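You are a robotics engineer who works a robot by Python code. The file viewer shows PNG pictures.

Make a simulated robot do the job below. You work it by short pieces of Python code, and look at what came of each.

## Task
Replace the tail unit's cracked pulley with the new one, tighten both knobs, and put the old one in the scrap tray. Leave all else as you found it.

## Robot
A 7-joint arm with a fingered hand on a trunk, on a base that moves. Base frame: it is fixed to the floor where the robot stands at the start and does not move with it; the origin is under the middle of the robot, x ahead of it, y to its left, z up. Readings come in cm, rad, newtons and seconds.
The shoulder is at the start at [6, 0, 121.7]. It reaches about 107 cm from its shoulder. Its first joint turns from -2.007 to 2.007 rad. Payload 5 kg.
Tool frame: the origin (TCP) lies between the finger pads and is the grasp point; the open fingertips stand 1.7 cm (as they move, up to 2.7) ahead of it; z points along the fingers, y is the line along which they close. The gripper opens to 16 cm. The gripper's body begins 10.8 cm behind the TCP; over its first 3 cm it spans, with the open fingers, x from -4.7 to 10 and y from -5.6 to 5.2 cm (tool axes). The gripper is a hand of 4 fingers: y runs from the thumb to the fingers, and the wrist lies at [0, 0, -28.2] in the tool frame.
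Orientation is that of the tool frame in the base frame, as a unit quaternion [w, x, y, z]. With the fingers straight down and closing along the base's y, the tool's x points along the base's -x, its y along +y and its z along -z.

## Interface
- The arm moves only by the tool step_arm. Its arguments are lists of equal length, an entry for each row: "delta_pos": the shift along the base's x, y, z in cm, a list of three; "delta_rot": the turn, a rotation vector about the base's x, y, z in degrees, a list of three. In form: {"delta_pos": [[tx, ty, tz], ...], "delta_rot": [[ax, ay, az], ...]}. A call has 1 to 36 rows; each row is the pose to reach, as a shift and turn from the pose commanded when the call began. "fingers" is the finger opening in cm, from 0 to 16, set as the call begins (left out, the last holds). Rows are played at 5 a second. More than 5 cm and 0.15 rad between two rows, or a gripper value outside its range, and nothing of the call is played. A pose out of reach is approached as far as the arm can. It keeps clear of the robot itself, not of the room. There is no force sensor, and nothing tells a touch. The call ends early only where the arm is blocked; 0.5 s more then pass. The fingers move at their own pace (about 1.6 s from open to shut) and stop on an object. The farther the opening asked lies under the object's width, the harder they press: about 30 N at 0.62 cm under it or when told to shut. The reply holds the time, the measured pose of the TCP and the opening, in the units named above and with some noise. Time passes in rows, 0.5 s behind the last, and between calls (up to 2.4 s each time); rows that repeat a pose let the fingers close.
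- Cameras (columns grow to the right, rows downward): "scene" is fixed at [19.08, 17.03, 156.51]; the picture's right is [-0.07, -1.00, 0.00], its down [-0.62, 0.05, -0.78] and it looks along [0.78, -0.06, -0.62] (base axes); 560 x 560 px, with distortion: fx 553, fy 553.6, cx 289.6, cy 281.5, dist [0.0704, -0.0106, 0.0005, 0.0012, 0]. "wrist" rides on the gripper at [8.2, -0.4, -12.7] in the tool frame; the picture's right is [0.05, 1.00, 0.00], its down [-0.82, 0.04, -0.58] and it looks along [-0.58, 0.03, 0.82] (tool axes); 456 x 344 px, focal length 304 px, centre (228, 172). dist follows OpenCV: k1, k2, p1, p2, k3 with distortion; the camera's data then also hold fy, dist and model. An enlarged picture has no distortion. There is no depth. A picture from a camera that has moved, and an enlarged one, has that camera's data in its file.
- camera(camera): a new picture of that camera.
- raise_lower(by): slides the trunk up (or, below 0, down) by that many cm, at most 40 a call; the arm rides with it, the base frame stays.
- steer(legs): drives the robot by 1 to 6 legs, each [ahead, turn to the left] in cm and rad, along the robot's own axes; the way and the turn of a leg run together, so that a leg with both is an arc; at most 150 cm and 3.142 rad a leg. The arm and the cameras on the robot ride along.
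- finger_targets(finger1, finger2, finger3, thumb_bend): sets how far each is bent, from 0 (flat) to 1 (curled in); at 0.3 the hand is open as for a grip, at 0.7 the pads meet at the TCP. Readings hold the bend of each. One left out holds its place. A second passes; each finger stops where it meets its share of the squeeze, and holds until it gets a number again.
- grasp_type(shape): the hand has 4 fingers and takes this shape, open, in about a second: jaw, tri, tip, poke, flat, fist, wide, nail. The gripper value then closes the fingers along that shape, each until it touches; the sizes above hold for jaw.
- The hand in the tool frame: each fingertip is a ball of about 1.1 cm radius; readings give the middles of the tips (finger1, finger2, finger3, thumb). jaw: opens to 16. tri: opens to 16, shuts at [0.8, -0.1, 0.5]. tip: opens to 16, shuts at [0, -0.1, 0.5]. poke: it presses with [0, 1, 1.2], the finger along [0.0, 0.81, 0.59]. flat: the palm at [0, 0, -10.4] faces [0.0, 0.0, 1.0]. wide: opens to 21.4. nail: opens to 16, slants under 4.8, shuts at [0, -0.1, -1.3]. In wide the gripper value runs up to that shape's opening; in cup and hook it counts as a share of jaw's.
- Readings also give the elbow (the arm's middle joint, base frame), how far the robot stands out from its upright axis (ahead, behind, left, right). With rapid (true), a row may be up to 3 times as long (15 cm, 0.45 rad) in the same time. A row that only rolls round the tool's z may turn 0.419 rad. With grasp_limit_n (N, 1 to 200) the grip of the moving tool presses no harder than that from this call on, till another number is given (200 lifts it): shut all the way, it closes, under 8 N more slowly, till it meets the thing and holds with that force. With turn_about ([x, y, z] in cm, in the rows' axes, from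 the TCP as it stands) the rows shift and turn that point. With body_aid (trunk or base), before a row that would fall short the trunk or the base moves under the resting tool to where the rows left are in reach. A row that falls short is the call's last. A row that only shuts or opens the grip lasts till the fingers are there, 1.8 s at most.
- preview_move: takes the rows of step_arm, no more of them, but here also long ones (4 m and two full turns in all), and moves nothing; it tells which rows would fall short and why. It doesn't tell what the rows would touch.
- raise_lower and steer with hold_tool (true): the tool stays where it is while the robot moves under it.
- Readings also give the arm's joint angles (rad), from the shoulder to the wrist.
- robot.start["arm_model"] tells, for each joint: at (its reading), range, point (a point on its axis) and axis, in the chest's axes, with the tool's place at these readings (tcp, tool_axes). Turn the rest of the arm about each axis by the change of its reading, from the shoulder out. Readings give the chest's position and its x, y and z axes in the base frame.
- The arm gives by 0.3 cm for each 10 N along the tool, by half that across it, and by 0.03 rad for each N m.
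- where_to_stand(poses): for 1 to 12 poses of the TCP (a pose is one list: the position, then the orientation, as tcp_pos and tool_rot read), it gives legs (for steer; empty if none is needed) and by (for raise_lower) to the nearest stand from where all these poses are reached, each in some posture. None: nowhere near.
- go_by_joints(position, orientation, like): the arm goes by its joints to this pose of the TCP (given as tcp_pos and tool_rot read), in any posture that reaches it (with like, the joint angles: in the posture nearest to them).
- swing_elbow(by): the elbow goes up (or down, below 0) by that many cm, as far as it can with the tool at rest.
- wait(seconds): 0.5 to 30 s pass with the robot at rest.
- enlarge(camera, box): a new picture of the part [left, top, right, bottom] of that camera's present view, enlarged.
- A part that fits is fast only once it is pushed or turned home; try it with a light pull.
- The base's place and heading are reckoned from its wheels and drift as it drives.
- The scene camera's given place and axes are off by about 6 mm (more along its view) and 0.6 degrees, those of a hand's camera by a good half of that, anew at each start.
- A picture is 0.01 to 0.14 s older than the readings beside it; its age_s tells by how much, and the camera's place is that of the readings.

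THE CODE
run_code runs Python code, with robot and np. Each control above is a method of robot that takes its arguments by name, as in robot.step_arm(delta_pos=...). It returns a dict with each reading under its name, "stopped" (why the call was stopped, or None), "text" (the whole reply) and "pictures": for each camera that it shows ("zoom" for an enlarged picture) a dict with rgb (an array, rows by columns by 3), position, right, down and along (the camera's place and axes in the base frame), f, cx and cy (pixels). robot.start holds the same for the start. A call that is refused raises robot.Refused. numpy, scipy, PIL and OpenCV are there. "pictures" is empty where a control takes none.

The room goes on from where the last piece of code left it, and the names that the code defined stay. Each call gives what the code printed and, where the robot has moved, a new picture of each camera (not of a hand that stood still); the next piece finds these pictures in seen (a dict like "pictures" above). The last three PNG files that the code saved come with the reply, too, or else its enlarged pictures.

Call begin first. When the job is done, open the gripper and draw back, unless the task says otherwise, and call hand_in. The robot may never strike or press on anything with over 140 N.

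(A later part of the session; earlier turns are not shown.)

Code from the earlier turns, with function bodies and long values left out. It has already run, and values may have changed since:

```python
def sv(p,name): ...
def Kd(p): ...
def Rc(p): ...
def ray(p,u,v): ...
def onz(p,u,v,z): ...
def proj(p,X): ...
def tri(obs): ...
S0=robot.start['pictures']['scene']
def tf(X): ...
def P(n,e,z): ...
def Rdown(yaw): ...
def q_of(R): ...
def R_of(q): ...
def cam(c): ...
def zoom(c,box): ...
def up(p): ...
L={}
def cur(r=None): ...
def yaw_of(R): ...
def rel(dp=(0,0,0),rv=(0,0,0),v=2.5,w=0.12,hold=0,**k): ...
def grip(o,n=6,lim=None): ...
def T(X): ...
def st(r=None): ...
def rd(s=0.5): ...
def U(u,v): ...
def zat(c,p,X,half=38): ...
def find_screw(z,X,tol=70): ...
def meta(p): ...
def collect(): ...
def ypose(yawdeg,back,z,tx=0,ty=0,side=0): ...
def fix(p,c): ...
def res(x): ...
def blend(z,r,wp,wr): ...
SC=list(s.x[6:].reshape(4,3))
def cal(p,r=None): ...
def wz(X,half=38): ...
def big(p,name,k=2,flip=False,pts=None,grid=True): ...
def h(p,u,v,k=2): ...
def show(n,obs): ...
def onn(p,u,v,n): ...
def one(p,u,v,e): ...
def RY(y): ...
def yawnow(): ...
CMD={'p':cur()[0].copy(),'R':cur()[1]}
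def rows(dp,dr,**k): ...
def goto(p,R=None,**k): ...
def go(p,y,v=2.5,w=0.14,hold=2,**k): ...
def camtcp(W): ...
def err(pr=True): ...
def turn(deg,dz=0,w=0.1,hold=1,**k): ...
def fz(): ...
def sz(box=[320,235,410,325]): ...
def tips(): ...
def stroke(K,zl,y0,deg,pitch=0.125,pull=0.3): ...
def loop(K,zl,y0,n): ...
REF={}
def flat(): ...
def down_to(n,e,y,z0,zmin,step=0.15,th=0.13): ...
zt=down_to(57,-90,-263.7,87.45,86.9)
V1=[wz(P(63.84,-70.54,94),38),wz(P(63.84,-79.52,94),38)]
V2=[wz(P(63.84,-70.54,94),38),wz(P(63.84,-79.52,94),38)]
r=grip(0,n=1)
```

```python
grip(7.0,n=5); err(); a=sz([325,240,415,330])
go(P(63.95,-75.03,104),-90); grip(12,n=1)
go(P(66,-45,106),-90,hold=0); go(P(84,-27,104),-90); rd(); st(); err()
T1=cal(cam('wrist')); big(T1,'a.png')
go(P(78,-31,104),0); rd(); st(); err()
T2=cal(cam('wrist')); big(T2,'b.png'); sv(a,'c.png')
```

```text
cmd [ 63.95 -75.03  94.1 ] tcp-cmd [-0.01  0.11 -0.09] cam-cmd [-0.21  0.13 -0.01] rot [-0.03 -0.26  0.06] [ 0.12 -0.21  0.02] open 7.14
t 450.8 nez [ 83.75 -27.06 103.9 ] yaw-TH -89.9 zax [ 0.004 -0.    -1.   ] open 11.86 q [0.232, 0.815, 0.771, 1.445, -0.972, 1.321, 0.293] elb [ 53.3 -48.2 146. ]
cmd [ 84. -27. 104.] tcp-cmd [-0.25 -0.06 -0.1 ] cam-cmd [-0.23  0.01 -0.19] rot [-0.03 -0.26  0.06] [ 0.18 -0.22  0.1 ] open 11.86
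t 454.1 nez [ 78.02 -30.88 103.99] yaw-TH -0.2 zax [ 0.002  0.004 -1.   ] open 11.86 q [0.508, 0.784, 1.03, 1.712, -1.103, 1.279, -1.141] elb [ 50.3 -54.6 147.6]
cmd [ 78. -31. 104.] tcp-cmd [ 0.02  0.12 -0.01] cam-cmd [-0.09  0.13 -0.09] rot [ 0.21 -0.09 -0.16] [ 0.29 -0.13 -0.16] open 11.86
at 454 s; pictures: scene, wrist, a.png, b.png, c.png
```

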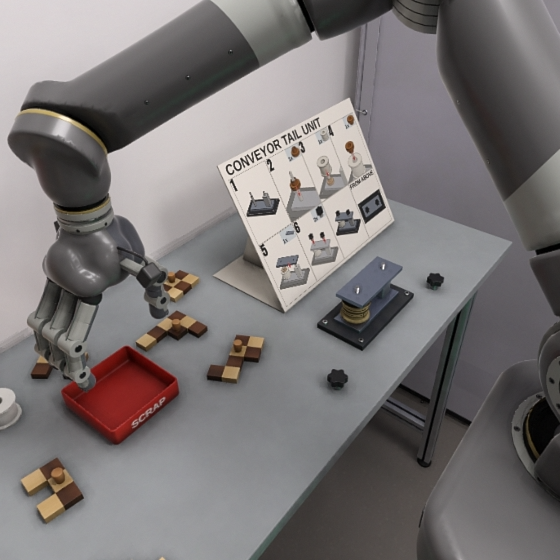

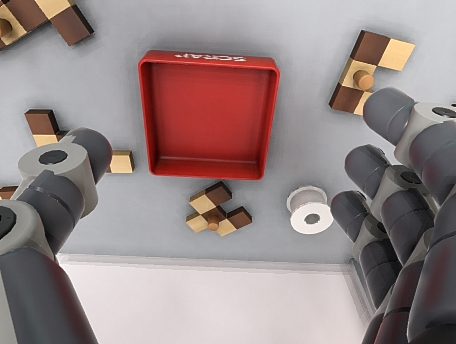

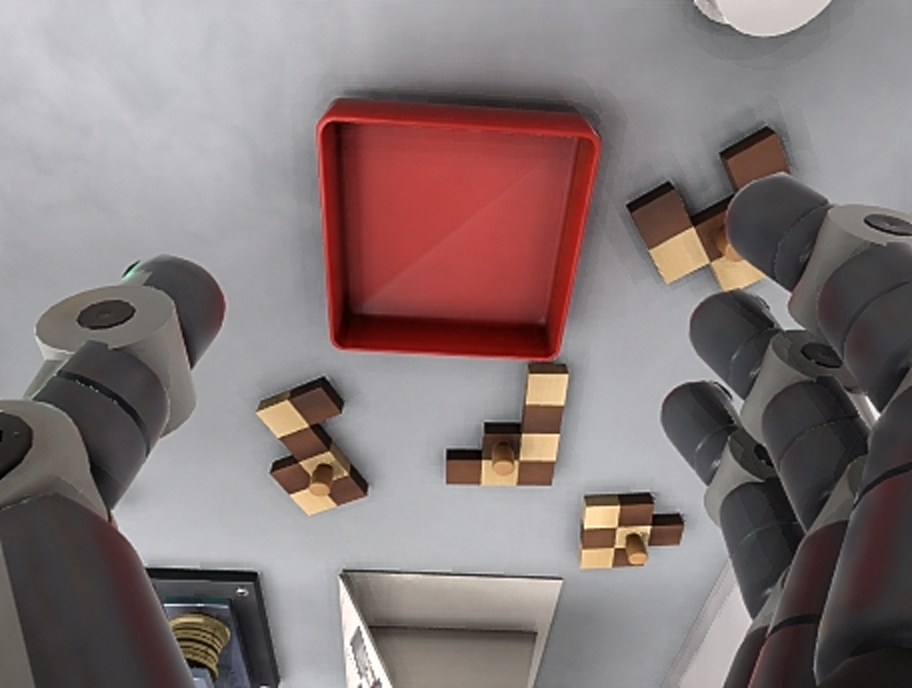

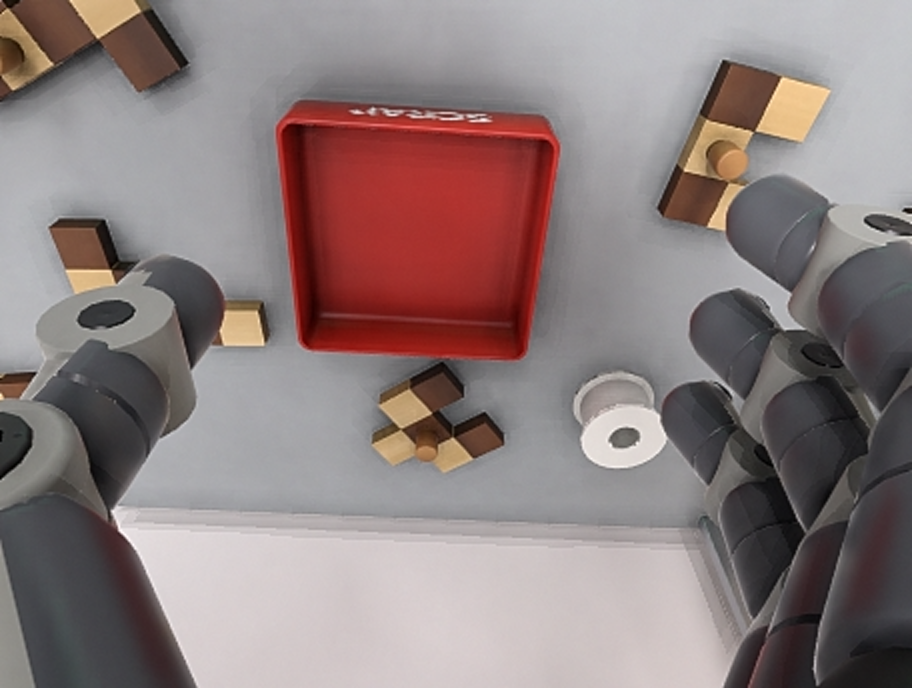

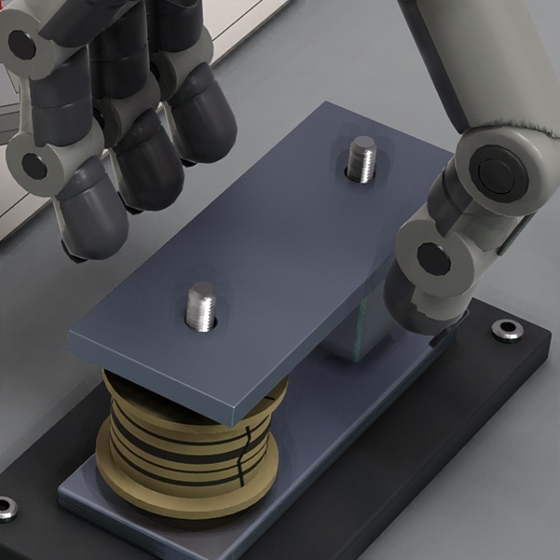

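```python
c=[show('FL',[h(T1,316,116),h(T2,561,136)]),show('BL',[h(T1,603,134),h(T2,526,362)]),show('FR',[h(T1,331,350),h(T2,275,119)]),show('BR',[h(T1,557,362),h(T2,298,350)])]
print(T(np.mean(c,0)))
for zz in (88.5,89,89.5): print(T(onz(*h(T2,624,437),zz)),np.linalg.norm(onz(*h(T2,581,435),zz)-onz(*h(T2,667,438),zz)))
def prev(p,y):
    dp=np.array(p)-CMD['p']; dr=np.degrees((RY(y)*CMD['R'].inv()).as_rotvec())
    print(robot.preview_move(delta_pos=[list(map(float,dp))],delta_rot=[list(map(float,dr))])['text'])
prev(P(95.8,-20.8,88),0); prev(P(95.8,-20.8,98),0)
```

```text
FL [ 77.44 -26.33  88.83] [0.04, 0.04]
BL [ 90.14 -26.25  88.83] [0.04, 0.04]
FR [ 77.47 -38.98  88.9 ] [0.06, 0.06]
BR [ 90.23 -39.15  88.64] [0.06, 0.06]
[ 83.81815979 -32.67861045  88.79864859]
[ 95.92352934 -19.25345979  88.5       ] 5.48082471853184
[ 95.45141132 -19.47383768  89.        ] 5.382598681078462
[ 94.97929331 -19.69421557  89.5       ] 5.2843726436250575
every row is in reach
fingertips at the last pose, as now bent (base frame): [[72.1, 60.0, 87.3], [74.1, 62.2, 87.3], [76.1, 64.4, 87.4], [84.7, 52.7, 87.5]]
every row is in reach
fingertips at the last pose, as now bent (base frame): [[72.1, 60.0, 97.3], [74.1, 62.2, 97.3], [76.1, 64.4, 97.4], [84.7, 52.7, 97.5]]
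at 454 s; pictures: scene, wrist
```

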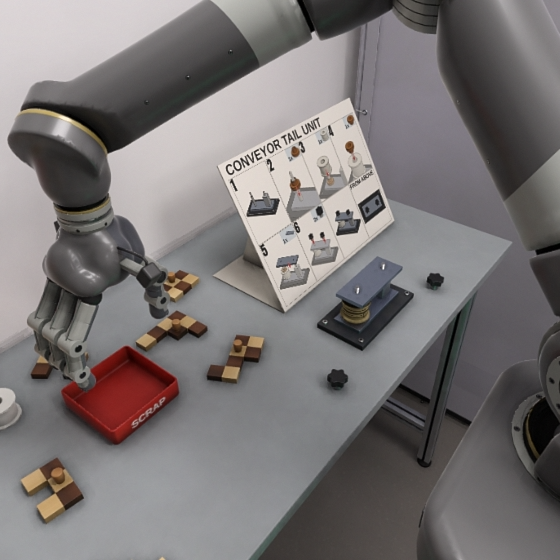

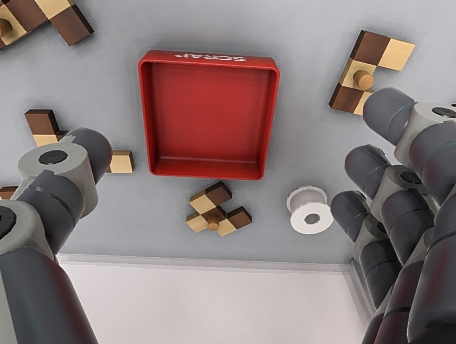

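```python
TRAY=P(83.82,-32.68,88.8)
go(P(66,-45,106),-90,hold=0); go(P(63.95,-75.03,104),-90); grip(7.0,n=6)
go(P(63.95,-75.03,97),-90)
go(P(63.95,-75.03,93.25),-90,v=1); err()
r=grip(0,n=1,lim=20); rd(); err(); print(L['r']['fingertips'],L['r']['bend'])
REF['pl_seat']=(cam('wrist'),sz([325,240,415,330]),zoom('wrist',[148,40,308,161]),zoom('wrist',[148,160,308,281]))
sv(REF['pl_seat'][1],'a.png'); sv({'rgb':np.hstack([REF['pl_seat'][2]['rgb'],REF['pl_seat'][3]['rgb']])},'b.png')
```

```text
cmd [ 63.95 -75.03  93.25] tcp-cmd [-0.06 -0.01  0.  ] cam-cmd [-0.14  0.12 -0.17] rot [ 0.02 -0.36 -0.05] [-0.01 -0.38  0.02] open 6.99
cmd [ 63.95 -75.03  93.25] tcp-cmd [-0.06 -0.03 -0.03] cam-cmd [-0.14  0.09 -0.2 ] rot [-0.09 -0.4  -0.05] [-0.02 -0.39 -0.  ] open 5.18
[[3.01, 3.56, 0.66], [-0.07, 3.6, 0.6], [-3.05, 3.64, 0.6], [0.0, -3.81, 0.45]] [0.57, 0.57, 0.57, 0.57]
at 467 s; pictures: scene, wrist, a.png, b.png
```

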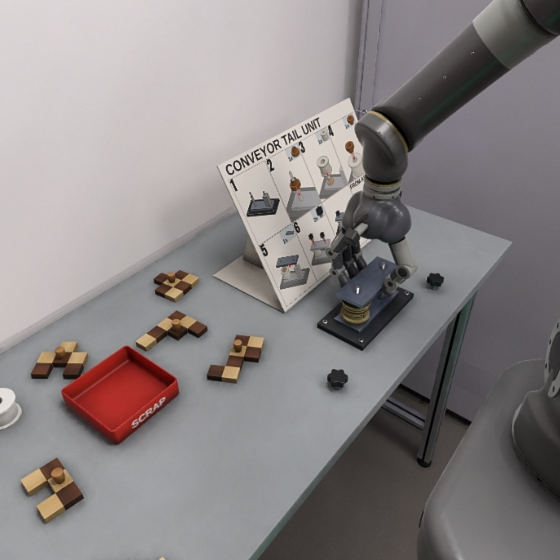

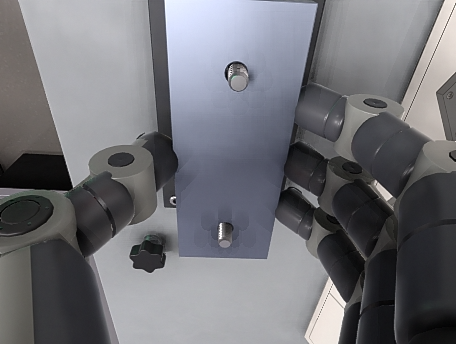

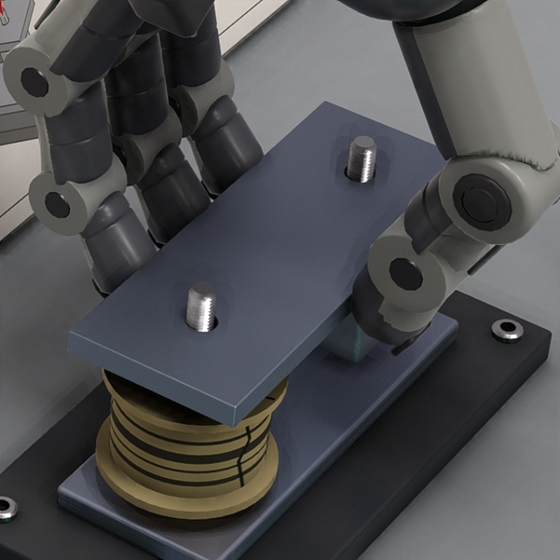

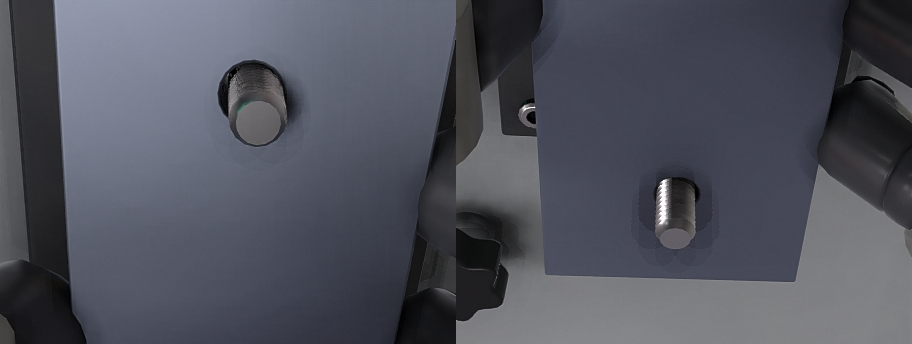

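```python
REF['pl_up']={}
ims=[]
for dz in (0.6,1.4,2.2,3.0):
    go(P(63.95,-75.03,93.25+dz),-90,v=0.4,hold=1); err()
    REF['pl_up'][dz]=(cam('wrist'),sz([325,240,415,330]),zoom('wrist',[148,40,308,161]),zoom('wrist',[148,160,308,281]))
    ims.append(np.vstack([REF['pl_up'][dz][2]['rgb'],REF['pl_up'][dz][3]['rgb']]))
sv({'rgb':np.hstack(ims)},'a.png'); sv(REF['pl_up'][3.0][1],'b.png')
```

```text
cmd [ 63.95 -75.03  93.85] tcp-cmd [-0.15  0.05 -0.13] cam-cmd [-0.19  0.05  0.01] rot [-0.09 -0.4  -0.05] [-0.02 -0.42  0.03] open 5.18
cmd [ 63.95 -75.03  94.65] tcp-cmd [ 0.05 -0.08 -0.07] cam-cmd [-0.16  0.09 -0.05] rot [-0.09 -0.4  -0.05] [-0.07 -0.36 -0.07] open 5.19
cmd [ 63.95 -75.03  95.45] tcp-cmd [0.05 0.07 0.08] cam-cmd [-0.06  0.03  0.01] rot [-0.09 -0.4  -0.05] [-0.02 -0.41 -0.12] open 5.19
cmd [ 63.95 -75.03  96.25] tcp-cmd [ 0.03 -0.08 -0.09] cam-cmd [-0.01  0.04 -0.14] rot [-0.09 -0.4  -0.05] [-0.04 -0.4   0.01] open 5.19
at 470 s; pictures: scene, wrist, a.png, b.png
```

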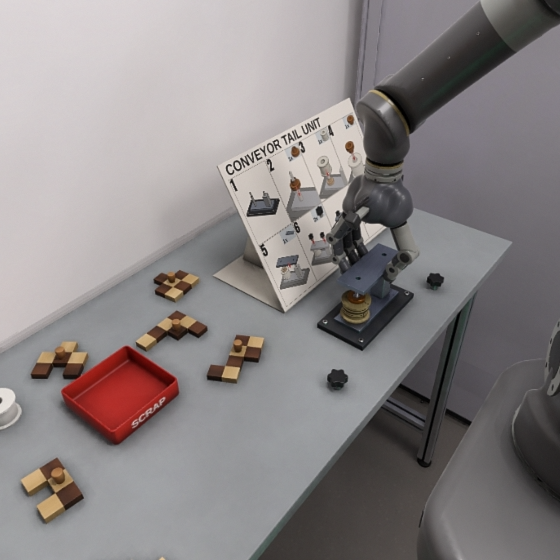

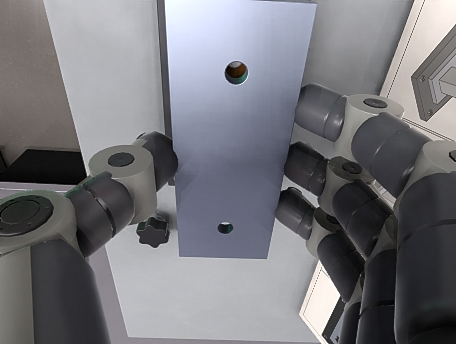

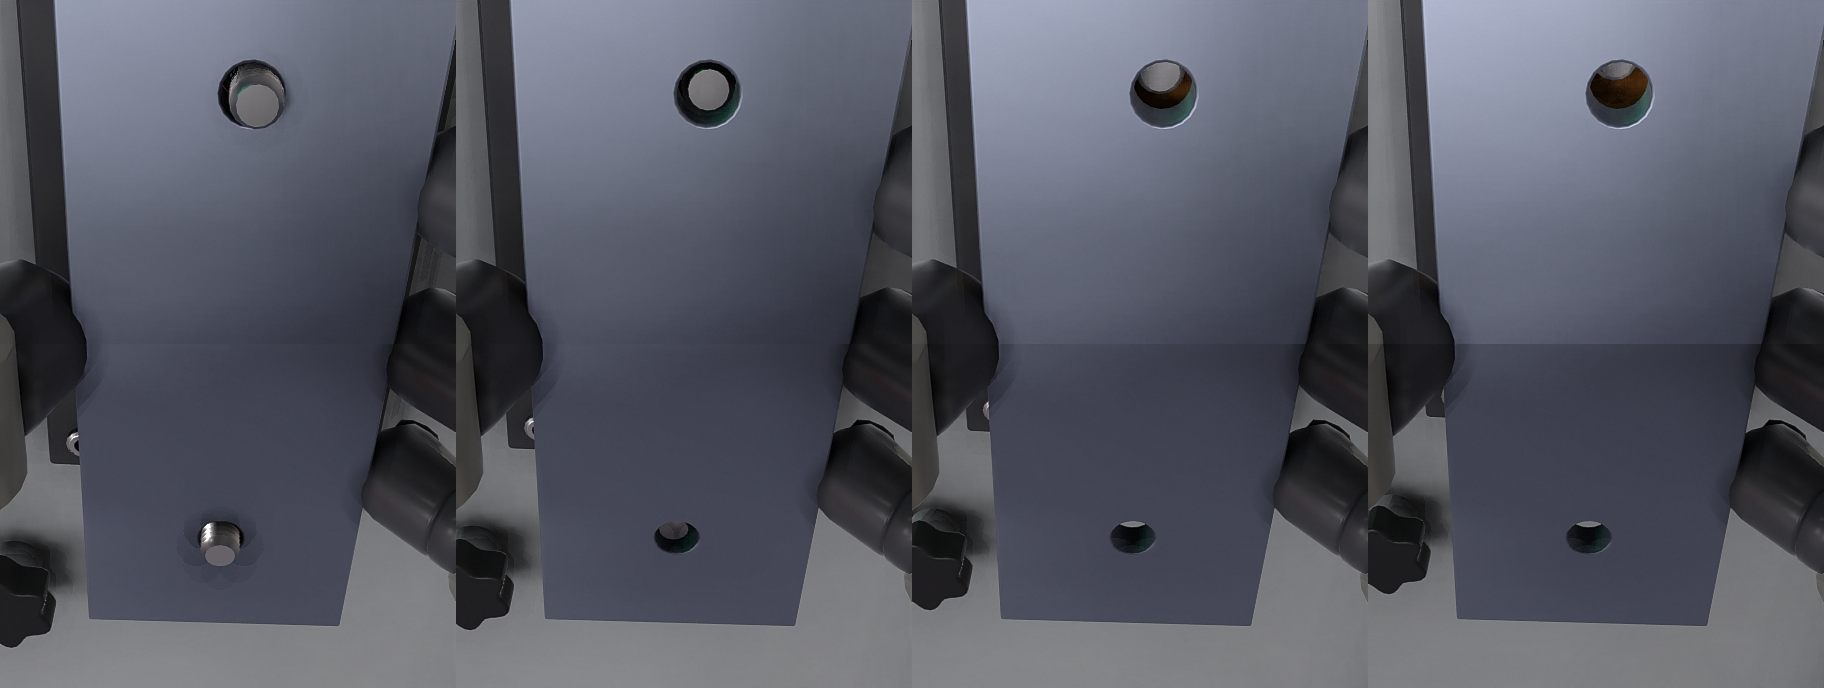

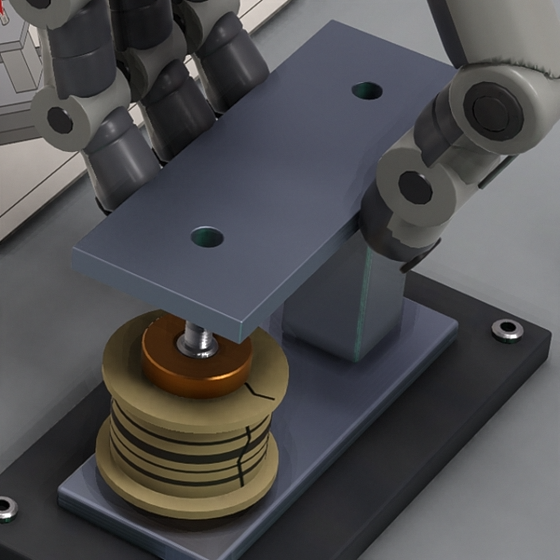

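```python
go(P(63.95,-75.03,101),-90,v=1.5)
go(P(66,-48,101),-90,v=2,hold=0); go(P(83.93,-32.68,98),-90,v=2)
go(P(83.93,-32.68,90.6),-90,v=1); err()
sv(sz([50,325,190,465]),'a.png'); big(cal(cam('wrist')),'b.png')
```

```text
cmd [ 83.93 -32.68  90.6 ] tcp-cmd [-0.02 -0.02 -0.11] cam-cmd [-0.13  0.11  0.01] rot [ 0.1  -0.58 -0.05] [ 0.08 -0.54 -0.09] open 5.19
at 480 s; pictures: scene, wrist, a.png, b.png
```

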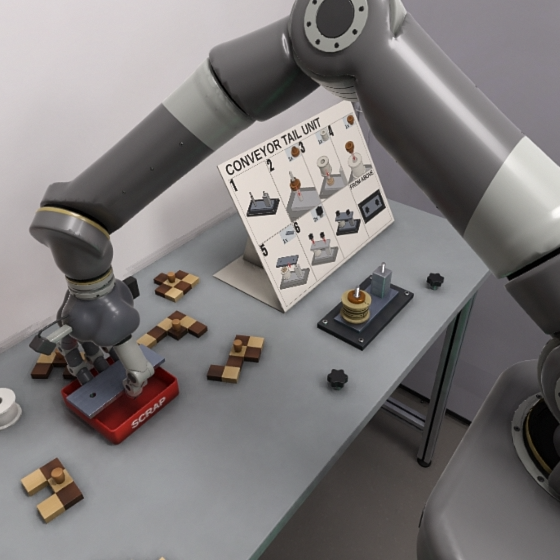

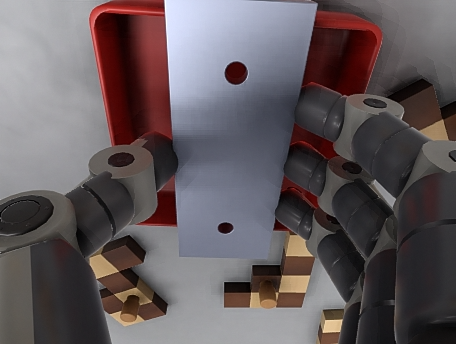

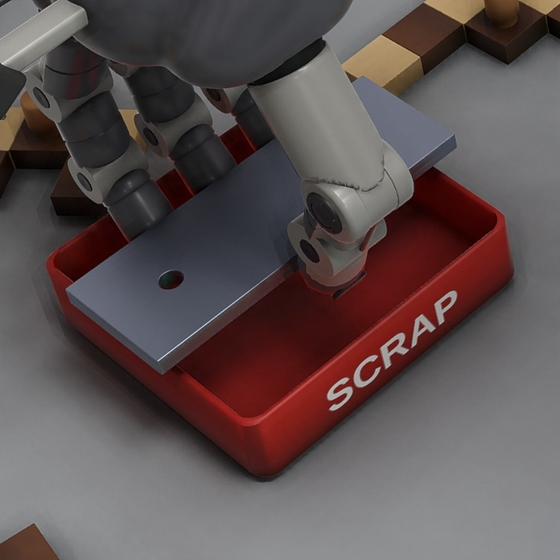

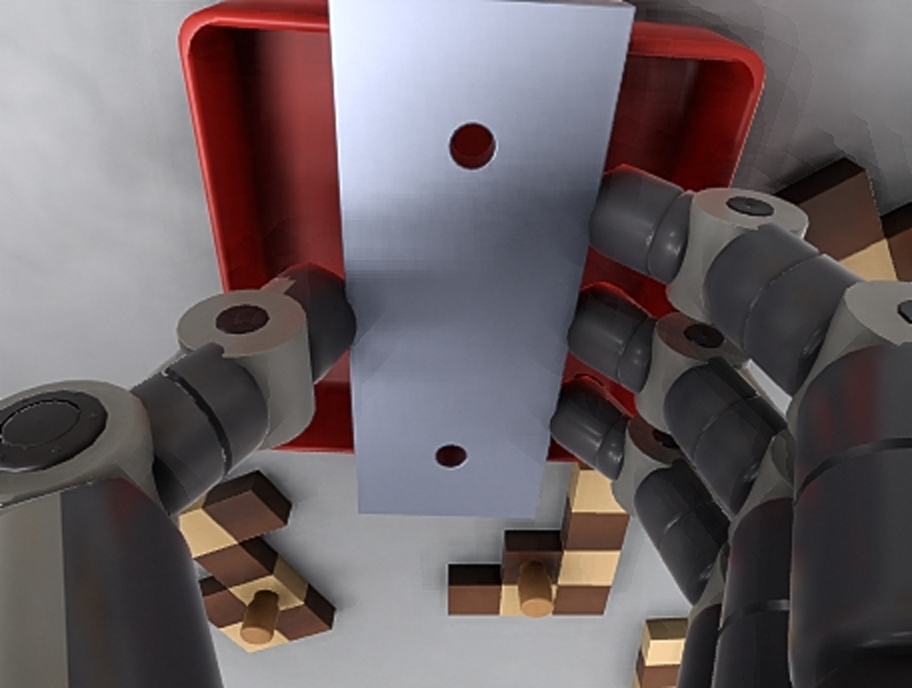

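```python
zt=down_to(83.93,-32.68,-90,89.9,89.3); print(zt)
sv(sz([50,325,190,465]),'a.png'); big(cal(cam('wrist')),'b.png')
```

```text
cmd [ 83.93 -32.68  89.9 ] tcp-cmd [ 0.05  0.12 -0.1 ] cam-cmd [-0.13  0.15 -0.09] rot [-0.05 -0.51 -0.05] [ 0.03 -0.57 -0.09] open 5.19
cmd [ 83.93 -32.68  89.75] tcp-cmd [ 0.04 -0.15  0.  ] cam-cmd [-0.09  0.09  0.03] rot [ 0.1  -0.58 -0.05] [ 0.08 -0.63 -0.07] open 5.19
cmd [ 83.93 -32.68  89.6 ] tcp-cmd [ 0.02 -0.12 -0.08] cam-cmd [-0.1  -0.01 -0.08] rot [ 0.1  -0.58 -0.05] [ 0.1  -0.56 -0.07] open 5.19
cmd [ 83.93 -32.68  89.45] tcp-cmd [ 0.02  0.05 -0.08] cam-cmd [-0.12  0.23  0.09] rot [ 0.1  -0.58 -0.05] [ 0.09 -0.59 -0.12] open 5.19
cmd [ 83.93 -32.68  89.3 ] tcp-cmd [-0.    0.02  0.06] cam-cmd [-0.08  0.06  0.08] rot [ 0.03 -0.72 -0.15] [ 0.11 -0.73 -0.16] open 5.19
None
at 484 s; pictures: scene, wrist, a.png, b.png
```

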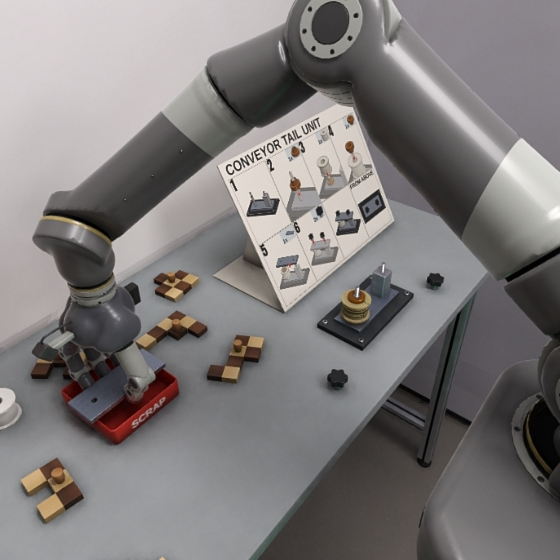

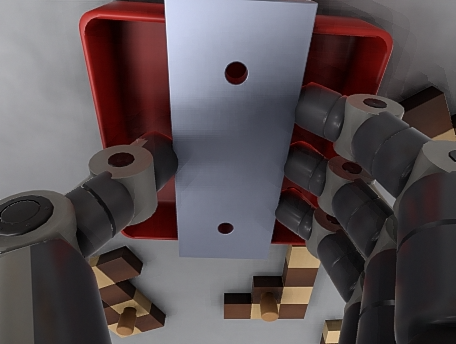

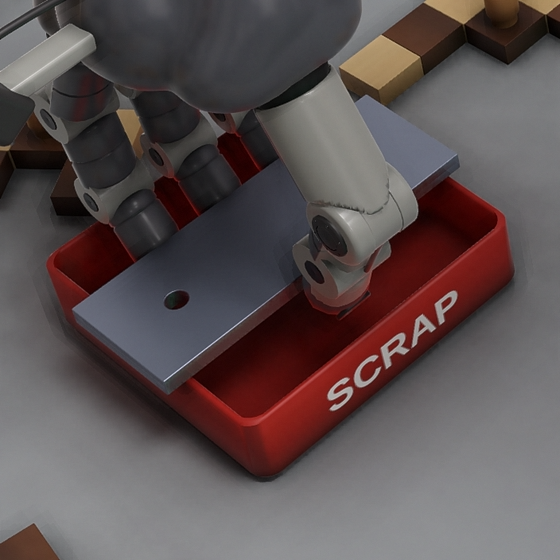

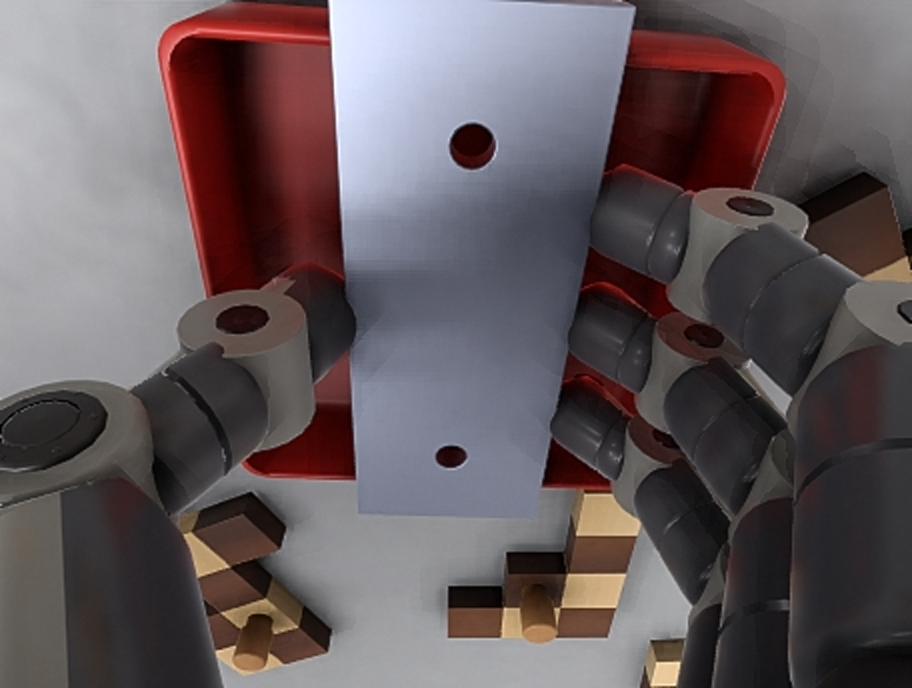

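```python
go(P(83.93,-32.68,89.38),-90,v=0.3,hold=1)
grip(6.6,n=5); err(); a=sz([50,325,190,465]); REF['pl_tray_open']=cam('wrist')
go(P(83.93,-32.68,93),-90,v=1,hold=0); go(P(83.93,-32.68,102),-90)
b=sz([50,325,190,465])
r=robot.grasp_type(shape='tip'); L['r']=r; grip(6,n=6)
go(P(66,-48,102),-90,hold=0); go(P(63.84,-68,100),-90); rd(); err()
B1=wz(P(63.84,-70.54,91),60); big(B1,'b.png'); sv(sz([330,270,385,325]),'c.png')
sv({'rgb':np.hstack([a['rgb'],b['rgb']])},'a.png')
```

```text
cmd [ 83.93 -32.68  89.38] tcp-cmd [ 0.    0.03 -0.04] cam-cmd [-0.08  0.06 -0.02] rot [ 0.1  -0.58 -0.15] [ 0.1  -0.61 -0.17] open 6.55
cmd [ 63.84 -68.   100.  ] tcp-cmd [-0.05 -0.05  0.05] cam-cmd [0.03 0.06 0.  ] rot [ 0.15 -0.07 -0.15] [ 0.18 -0.13 -0.08] open 5.93
at 498 s; pictures: scene, wrist, b.png, c.png, a.png
```

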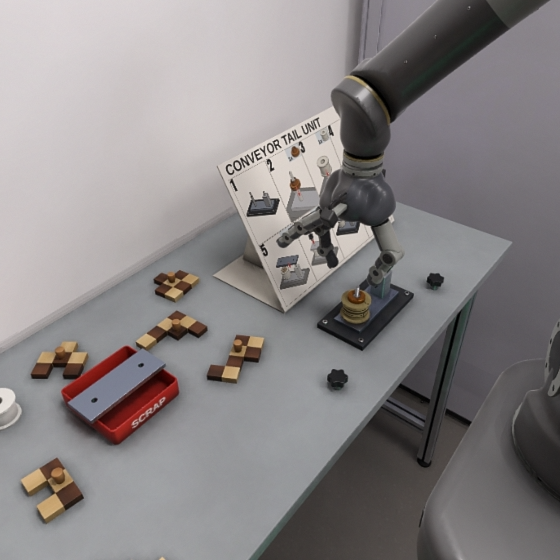

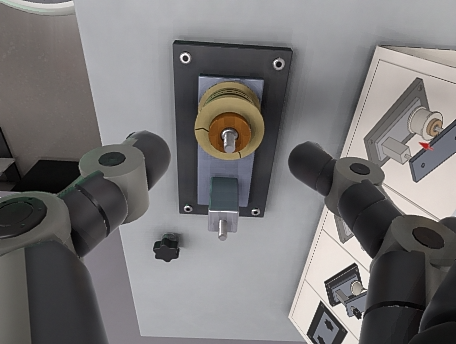

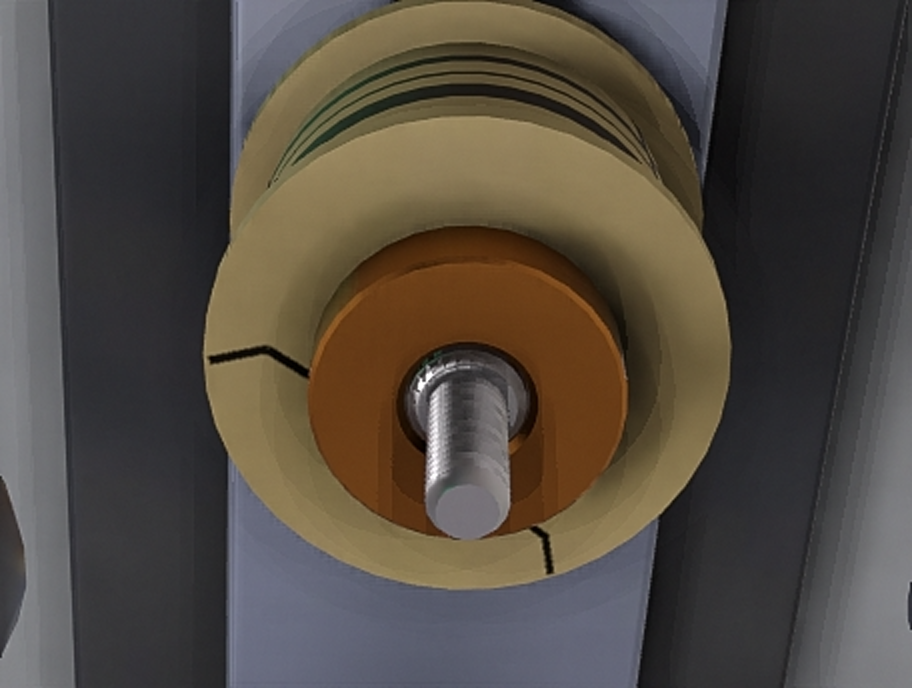

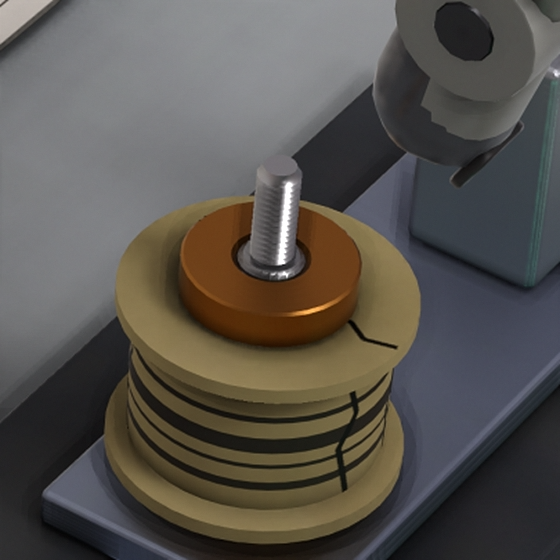

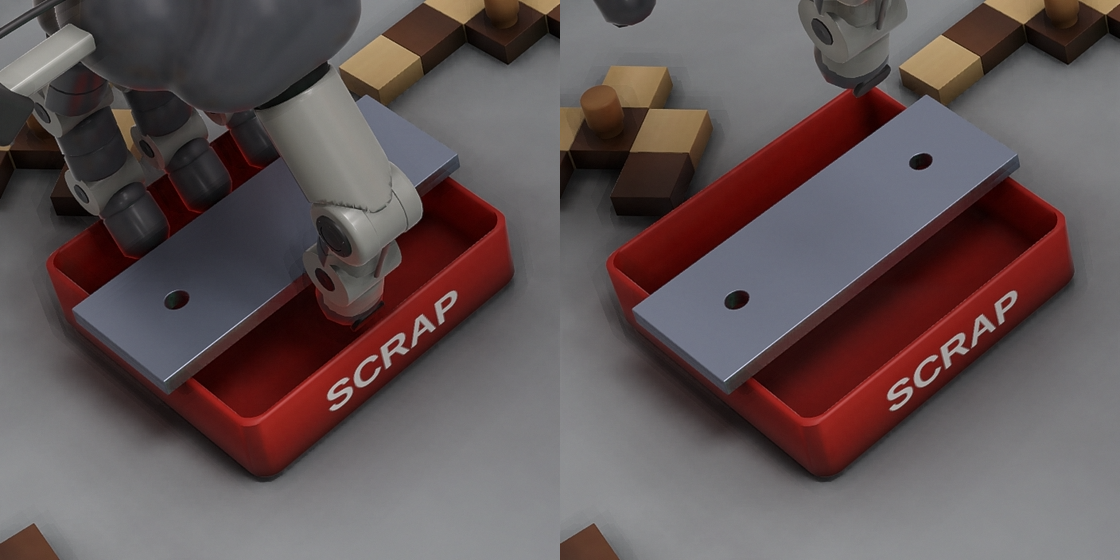

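```python
def circ(p,pts,z,k=2):
    X=np.array([T(onz(*h(p,u,v,k),z))[:2] for u,v in pts])
    A=np.c_[2*X,np.ones(len(X))]; s=np.linalg.lstsq(A,(X**2).sum(1),rcond=None)[0]
    return s[:2],np.sqrt(s[2]+s[0]**2+s[1]**2)
# tie this view to the screws
def tie(pr=True):
    W=cal(cam('wrist')); A=np.zeros((3,3)); b=np.zeros(3); n=0; ds=[]
    for X in SC:
        u,v=proj(W,X)[0]
        if not(8<u<448 and 8<v<336): continue
        z=cal(zat('wrist',W,X)); f=find_screw(z,X,tol=28)
        if f: ds.append(T(X-onz(z,*f,X[2]))[:2])
    if pr: print('tie',np.round(ds,2).tolist())
    return np.array(ds)
d=tie()
for nm,pts,zs in [('pul top',[(205,352),(731,355),(468,116),(470,589)],(91.2,91.5,91.8)),('bush top',[(309,398),(627,398),(468,262),(468,538)],(92.1,92.4)),('bush bot',[(318,335),(618,335),(468,226)],(91.2,91.5)),('bore',[(398,400),(537,402),(468,342)],(92.1,92.4)),('tip',[(433,512),(504,512),(468,484),(468,540)],(94.2,94.4)),('low fl',[(232,200),(700,200),(468,0)],(88,88.4))]:
    for z in zs: c,r_=circ(B1,pts,z); print(nm,z,c.round(2),round(2*r_,2))
```

```text
tie [[-0.1, 0.04], [-0.1, 0.02], [-0.1, 0.06], [-0.11, 0.06]]
pul top 91.2 [ 63.96 -70.72] 5.44
pul top 91.5 [ 63.95 -70.57] 5.36
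pul top 91.8 [ 63.94 -70.41] 5.29
bush top 92.1 [ 63.96 -70.67] 3.15
bush top 92.4 [ 63.94 -70.51] 3.1
bush bot 91.2 [ 63.96 -70.73] 3.17
bush bot 91.5 [ 63.95 -70.57] 3.13
bore 92.1 [ 63.95 -70.67] 1.39
bore 92.4 [ 63.94 -70.5 ] 1.37
tip 94.2 [ 63.96 -70.66] 0.63
tip 94.4 [ 63.95 -70.54] 0.62
low fl 88 [ 63.94 -70.64] 5.38
low fl 88.4 [ 63.93 -70.46] 5.29
at 498 s; pictures: 706_zoom.png, 707_zoom.png, 708_zoom.png
```

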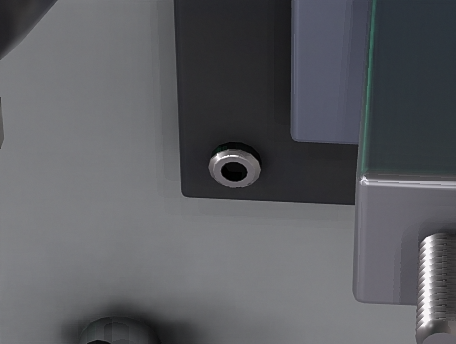

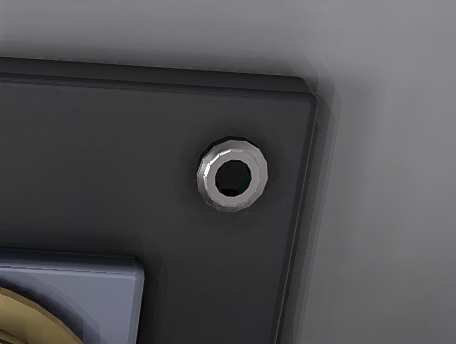

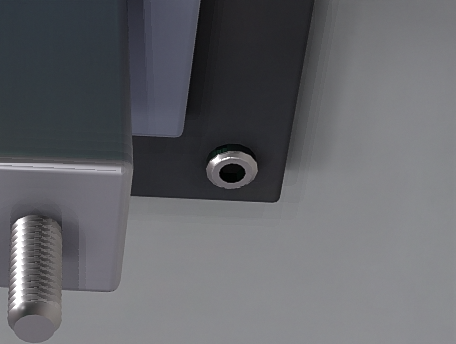

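```python
AX=P(63.84,-70.54,0)
def ax(z,dn=0,de=0): return P(63.84+dn,-70.54+de,z)
go(ax(96,0.11),-90); grip(4.0,n=5)
go(ax(93.5,0.11),-90,v=1); err()
zt=down_to(63.95,-70.54,-90,93.3,92.9,step=0.1,th=0.08); print(zt)
a=sz([325,260,395,330]); 
r=grip(0,n=8,lim=6); rd(); err(); print(L['r']['fingertips'],L['r']['bend'])
b=sz([325,260,395,330]); sv({'rgb':np.hstack([a['rgb'],b['rgb']])},'a.png'); big(fz(),'b.png')
```

```text
cmd [ 63.95 -70.54  93.5 ] tcp-cmd [0.04 0.09 0.24] cam-cmd [-0.2   0.11  0.04] rot [-0.07 -0.15 -0.05] [-0.06 -0.17 -0.16] open 4.12
cmd [ 63.95 -70.54  93.3 ] tcp-cmd [-0.02  0.04  0.05] cam-cmd [-0.14  0.08 -0.07] rot [-0.07 -0.15 -0.05] [-0.03 -0.17 -0.05] open 4.12
cmd [ 63.95 -70.54  93.2 ] tcp-cmd [-0.15 -0.13  0.04] cam-cmd [-0.13 -0.09 -0.04] rot [-0.07 -0.15 -0.05] [-0.06 -0.24 -0.02] open 4.12
cmd [ 63.95 -70.54  93.1 ] tcp-cmd [ 0.04 -0.1  -0.03] cam-cmd [-0.18  0.02  0.02] rot [-0.07 -0.15 -0.05] [-0.01 -0.13 -0.09] open 4.12
cmd [ 63.95 -70.54  93.  ] tcp-cmd [-0.02  0.01  0.13] cam-cmd [-0.08  0.1   0.05] rot [-0.07 -0.15 -0.05] [ 0.03 -0.22 -0.14] open 4.12
93.0877344004104
cmd [ 63.95 -70.54  93.  ] tcp-cmd [0.02 0.02 0.15] cam-cmd [-0.04  0.1   0.06] rot [-0.03 -0.26 -0.05] [ 0.04 -0.32 -0.14] open 3.21
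[[3.06, 9.53, 0.49], [-0.02, 2.69, 0.62], [-3.0, 9.57, 0.39], [0.02, -2.66, 0.29]] [0.27, 0.62, 0.26, 0.62]
at 509 s; pictures: scene, wrist, a.png, b.png
```

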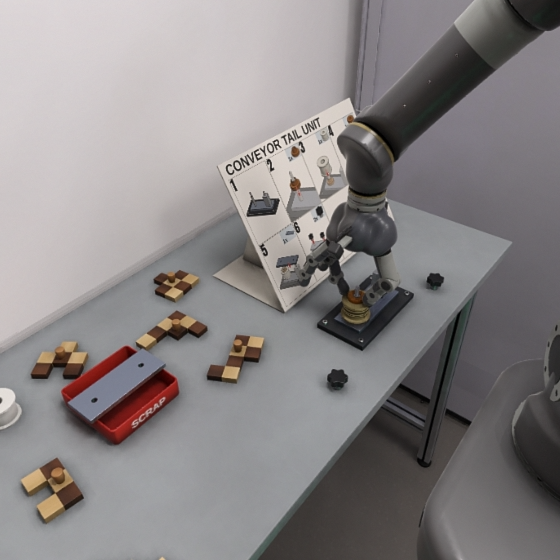

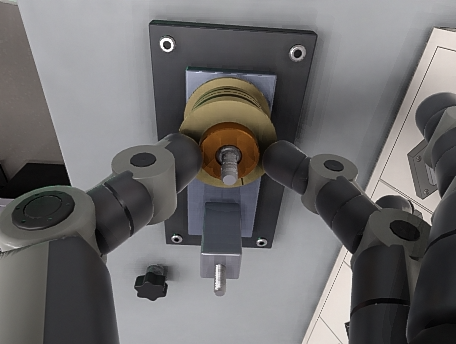

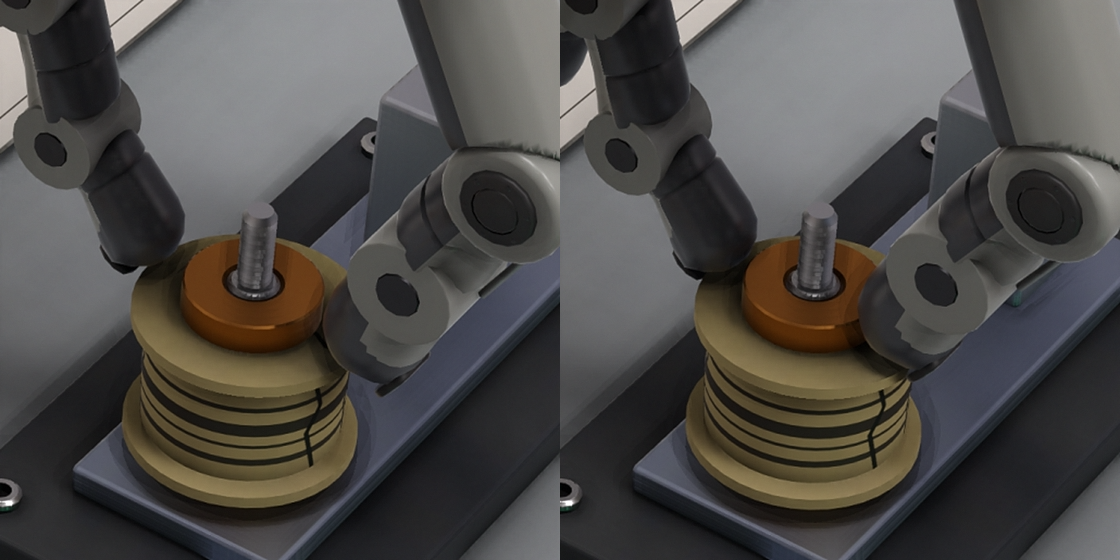

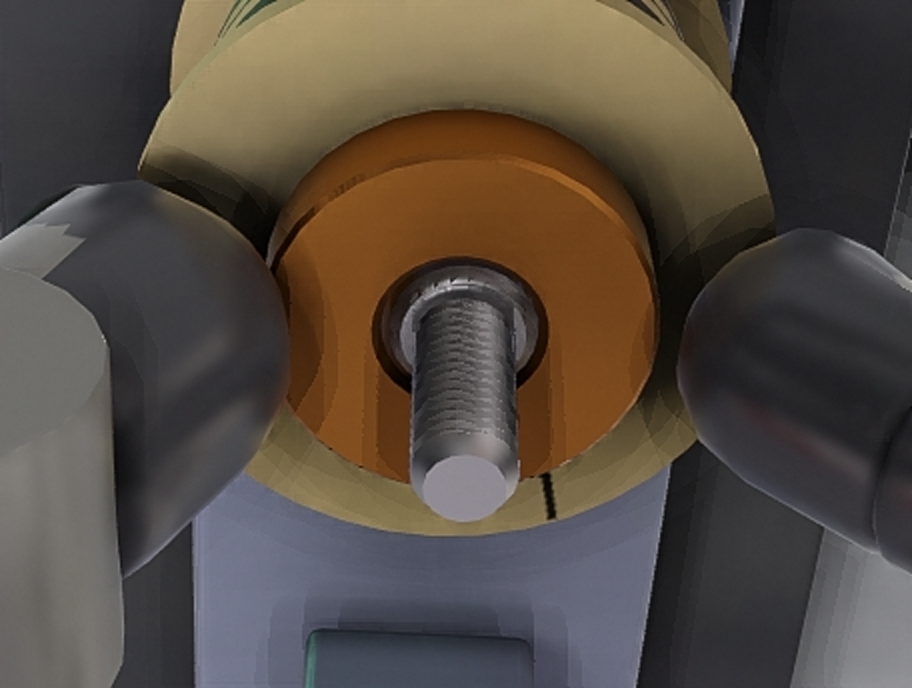

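```python
ims=[]
for zz in (93.12,93.22):
    go(ax(zz,0.11),-90,v=0.3,hold=4); err(); tips(); ims.append(fz()['rgb'])
sv({'rgb':np.hstack(ims)},'a.png'); sv(sz([325,260,395,330]),'b.png')
```

```text
cmd [ 63.95 -70.54  93.12] tcp-cmd [-0.03 -0.21 -0.04] cam-cmd [-0.14  0.07 -0.09] rot [-0.07 -0.15 -0.05] [ 0.02 -0.23 -0.07] open 3.19
tips [-0.02, 2.69, 0.62] [0.05, -2.63, 0.29] idle [9.53, 0.49] [9.41, 0.37]
cmd [ 63.95 -70.54  93.22] tcp-cmd [-0.05 -0.06 -0.04] cam-cmd [-0.06  0.17 -0.09] rot [-0.07 -0.15 -0.05] [-0.05 -0.26 -0.05] open 3.19
tips [-0.02, 2.69, 0.62] [0.05, -2.63, 0.29] idle [9.53, 0.49] [9.41, 0.37]
at 514 s; pictures: scene, wrist, a.png, b.png
```

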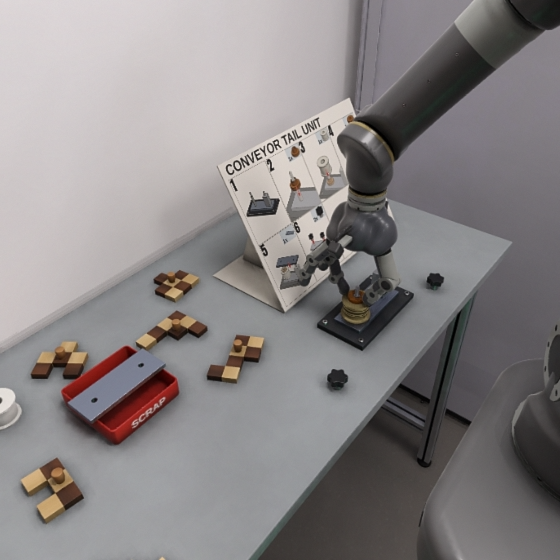

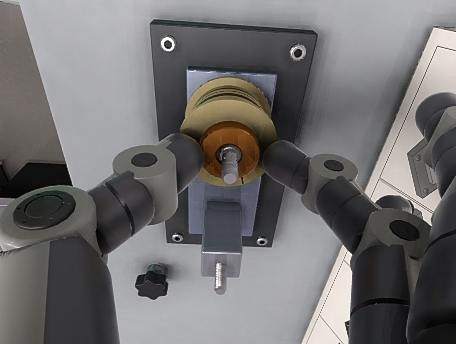

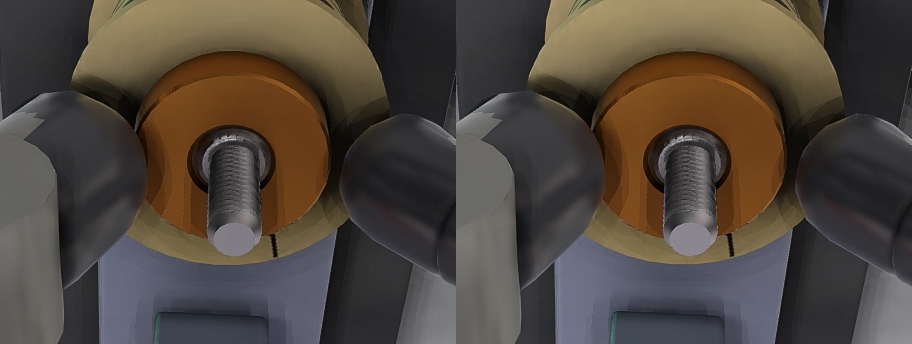

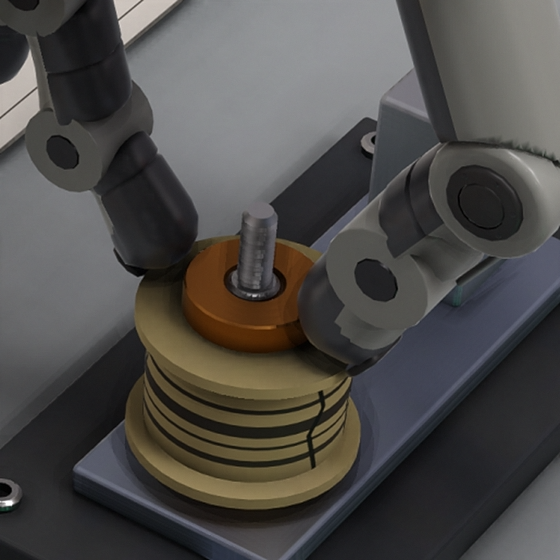

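```python
go(ax(93.05,0.11),-90,v=0.3,hold=1); grip(4.0,n=4)
go(ax(93.3,0.13),-90,v=0.3,hold=1)
r=grip(0,n=8,lim=6); rd(); err(); tips()
a=sz([325,260,395,330]); f0=fz()
go(ax(93.7,0.13),-90,v=0.2,hold=2); err(); tips()
b=sz([325,260,395,330]); sv({'rgb':np.hstack([a['rgb'],b['rgb']])},'a.png'); sv({'rgb':np.hstack([f0['rgb'],fz()['rgb']])},'b.png')
```

```text
cmd [ 63.97 -70.54  93.3 ] tcp-cmd [-0.08  0.02  0.16] cam-cmd [-0.12  0.02  0.24] rot [-0.03 -0.26 -0.05] [-0.04 -0.26 -0.05] open 2.47
tips [-0.08, 2.04, 0.47] [0.05, -2.32, 0.34] idle [10.8, -0.27] [10.46, 0.03]
cmd [ 63.97 -70.54  93.7 ] tcp-cmd [-0.   -0.04 -0.1 ] cam-cmd [-0.03  0.02  0.01] rot [-0.03 -0.26 -0.05] [ 0.03 -0.26 -0.03] open 2.0
tips [-0.01, 1.84, 0.49] [0.04, -1.9, 0.27] idle [9.83, 0.31] [9.53, 0.38]
at 523 s; pictures: scene, wrist, a.png, b.png
```

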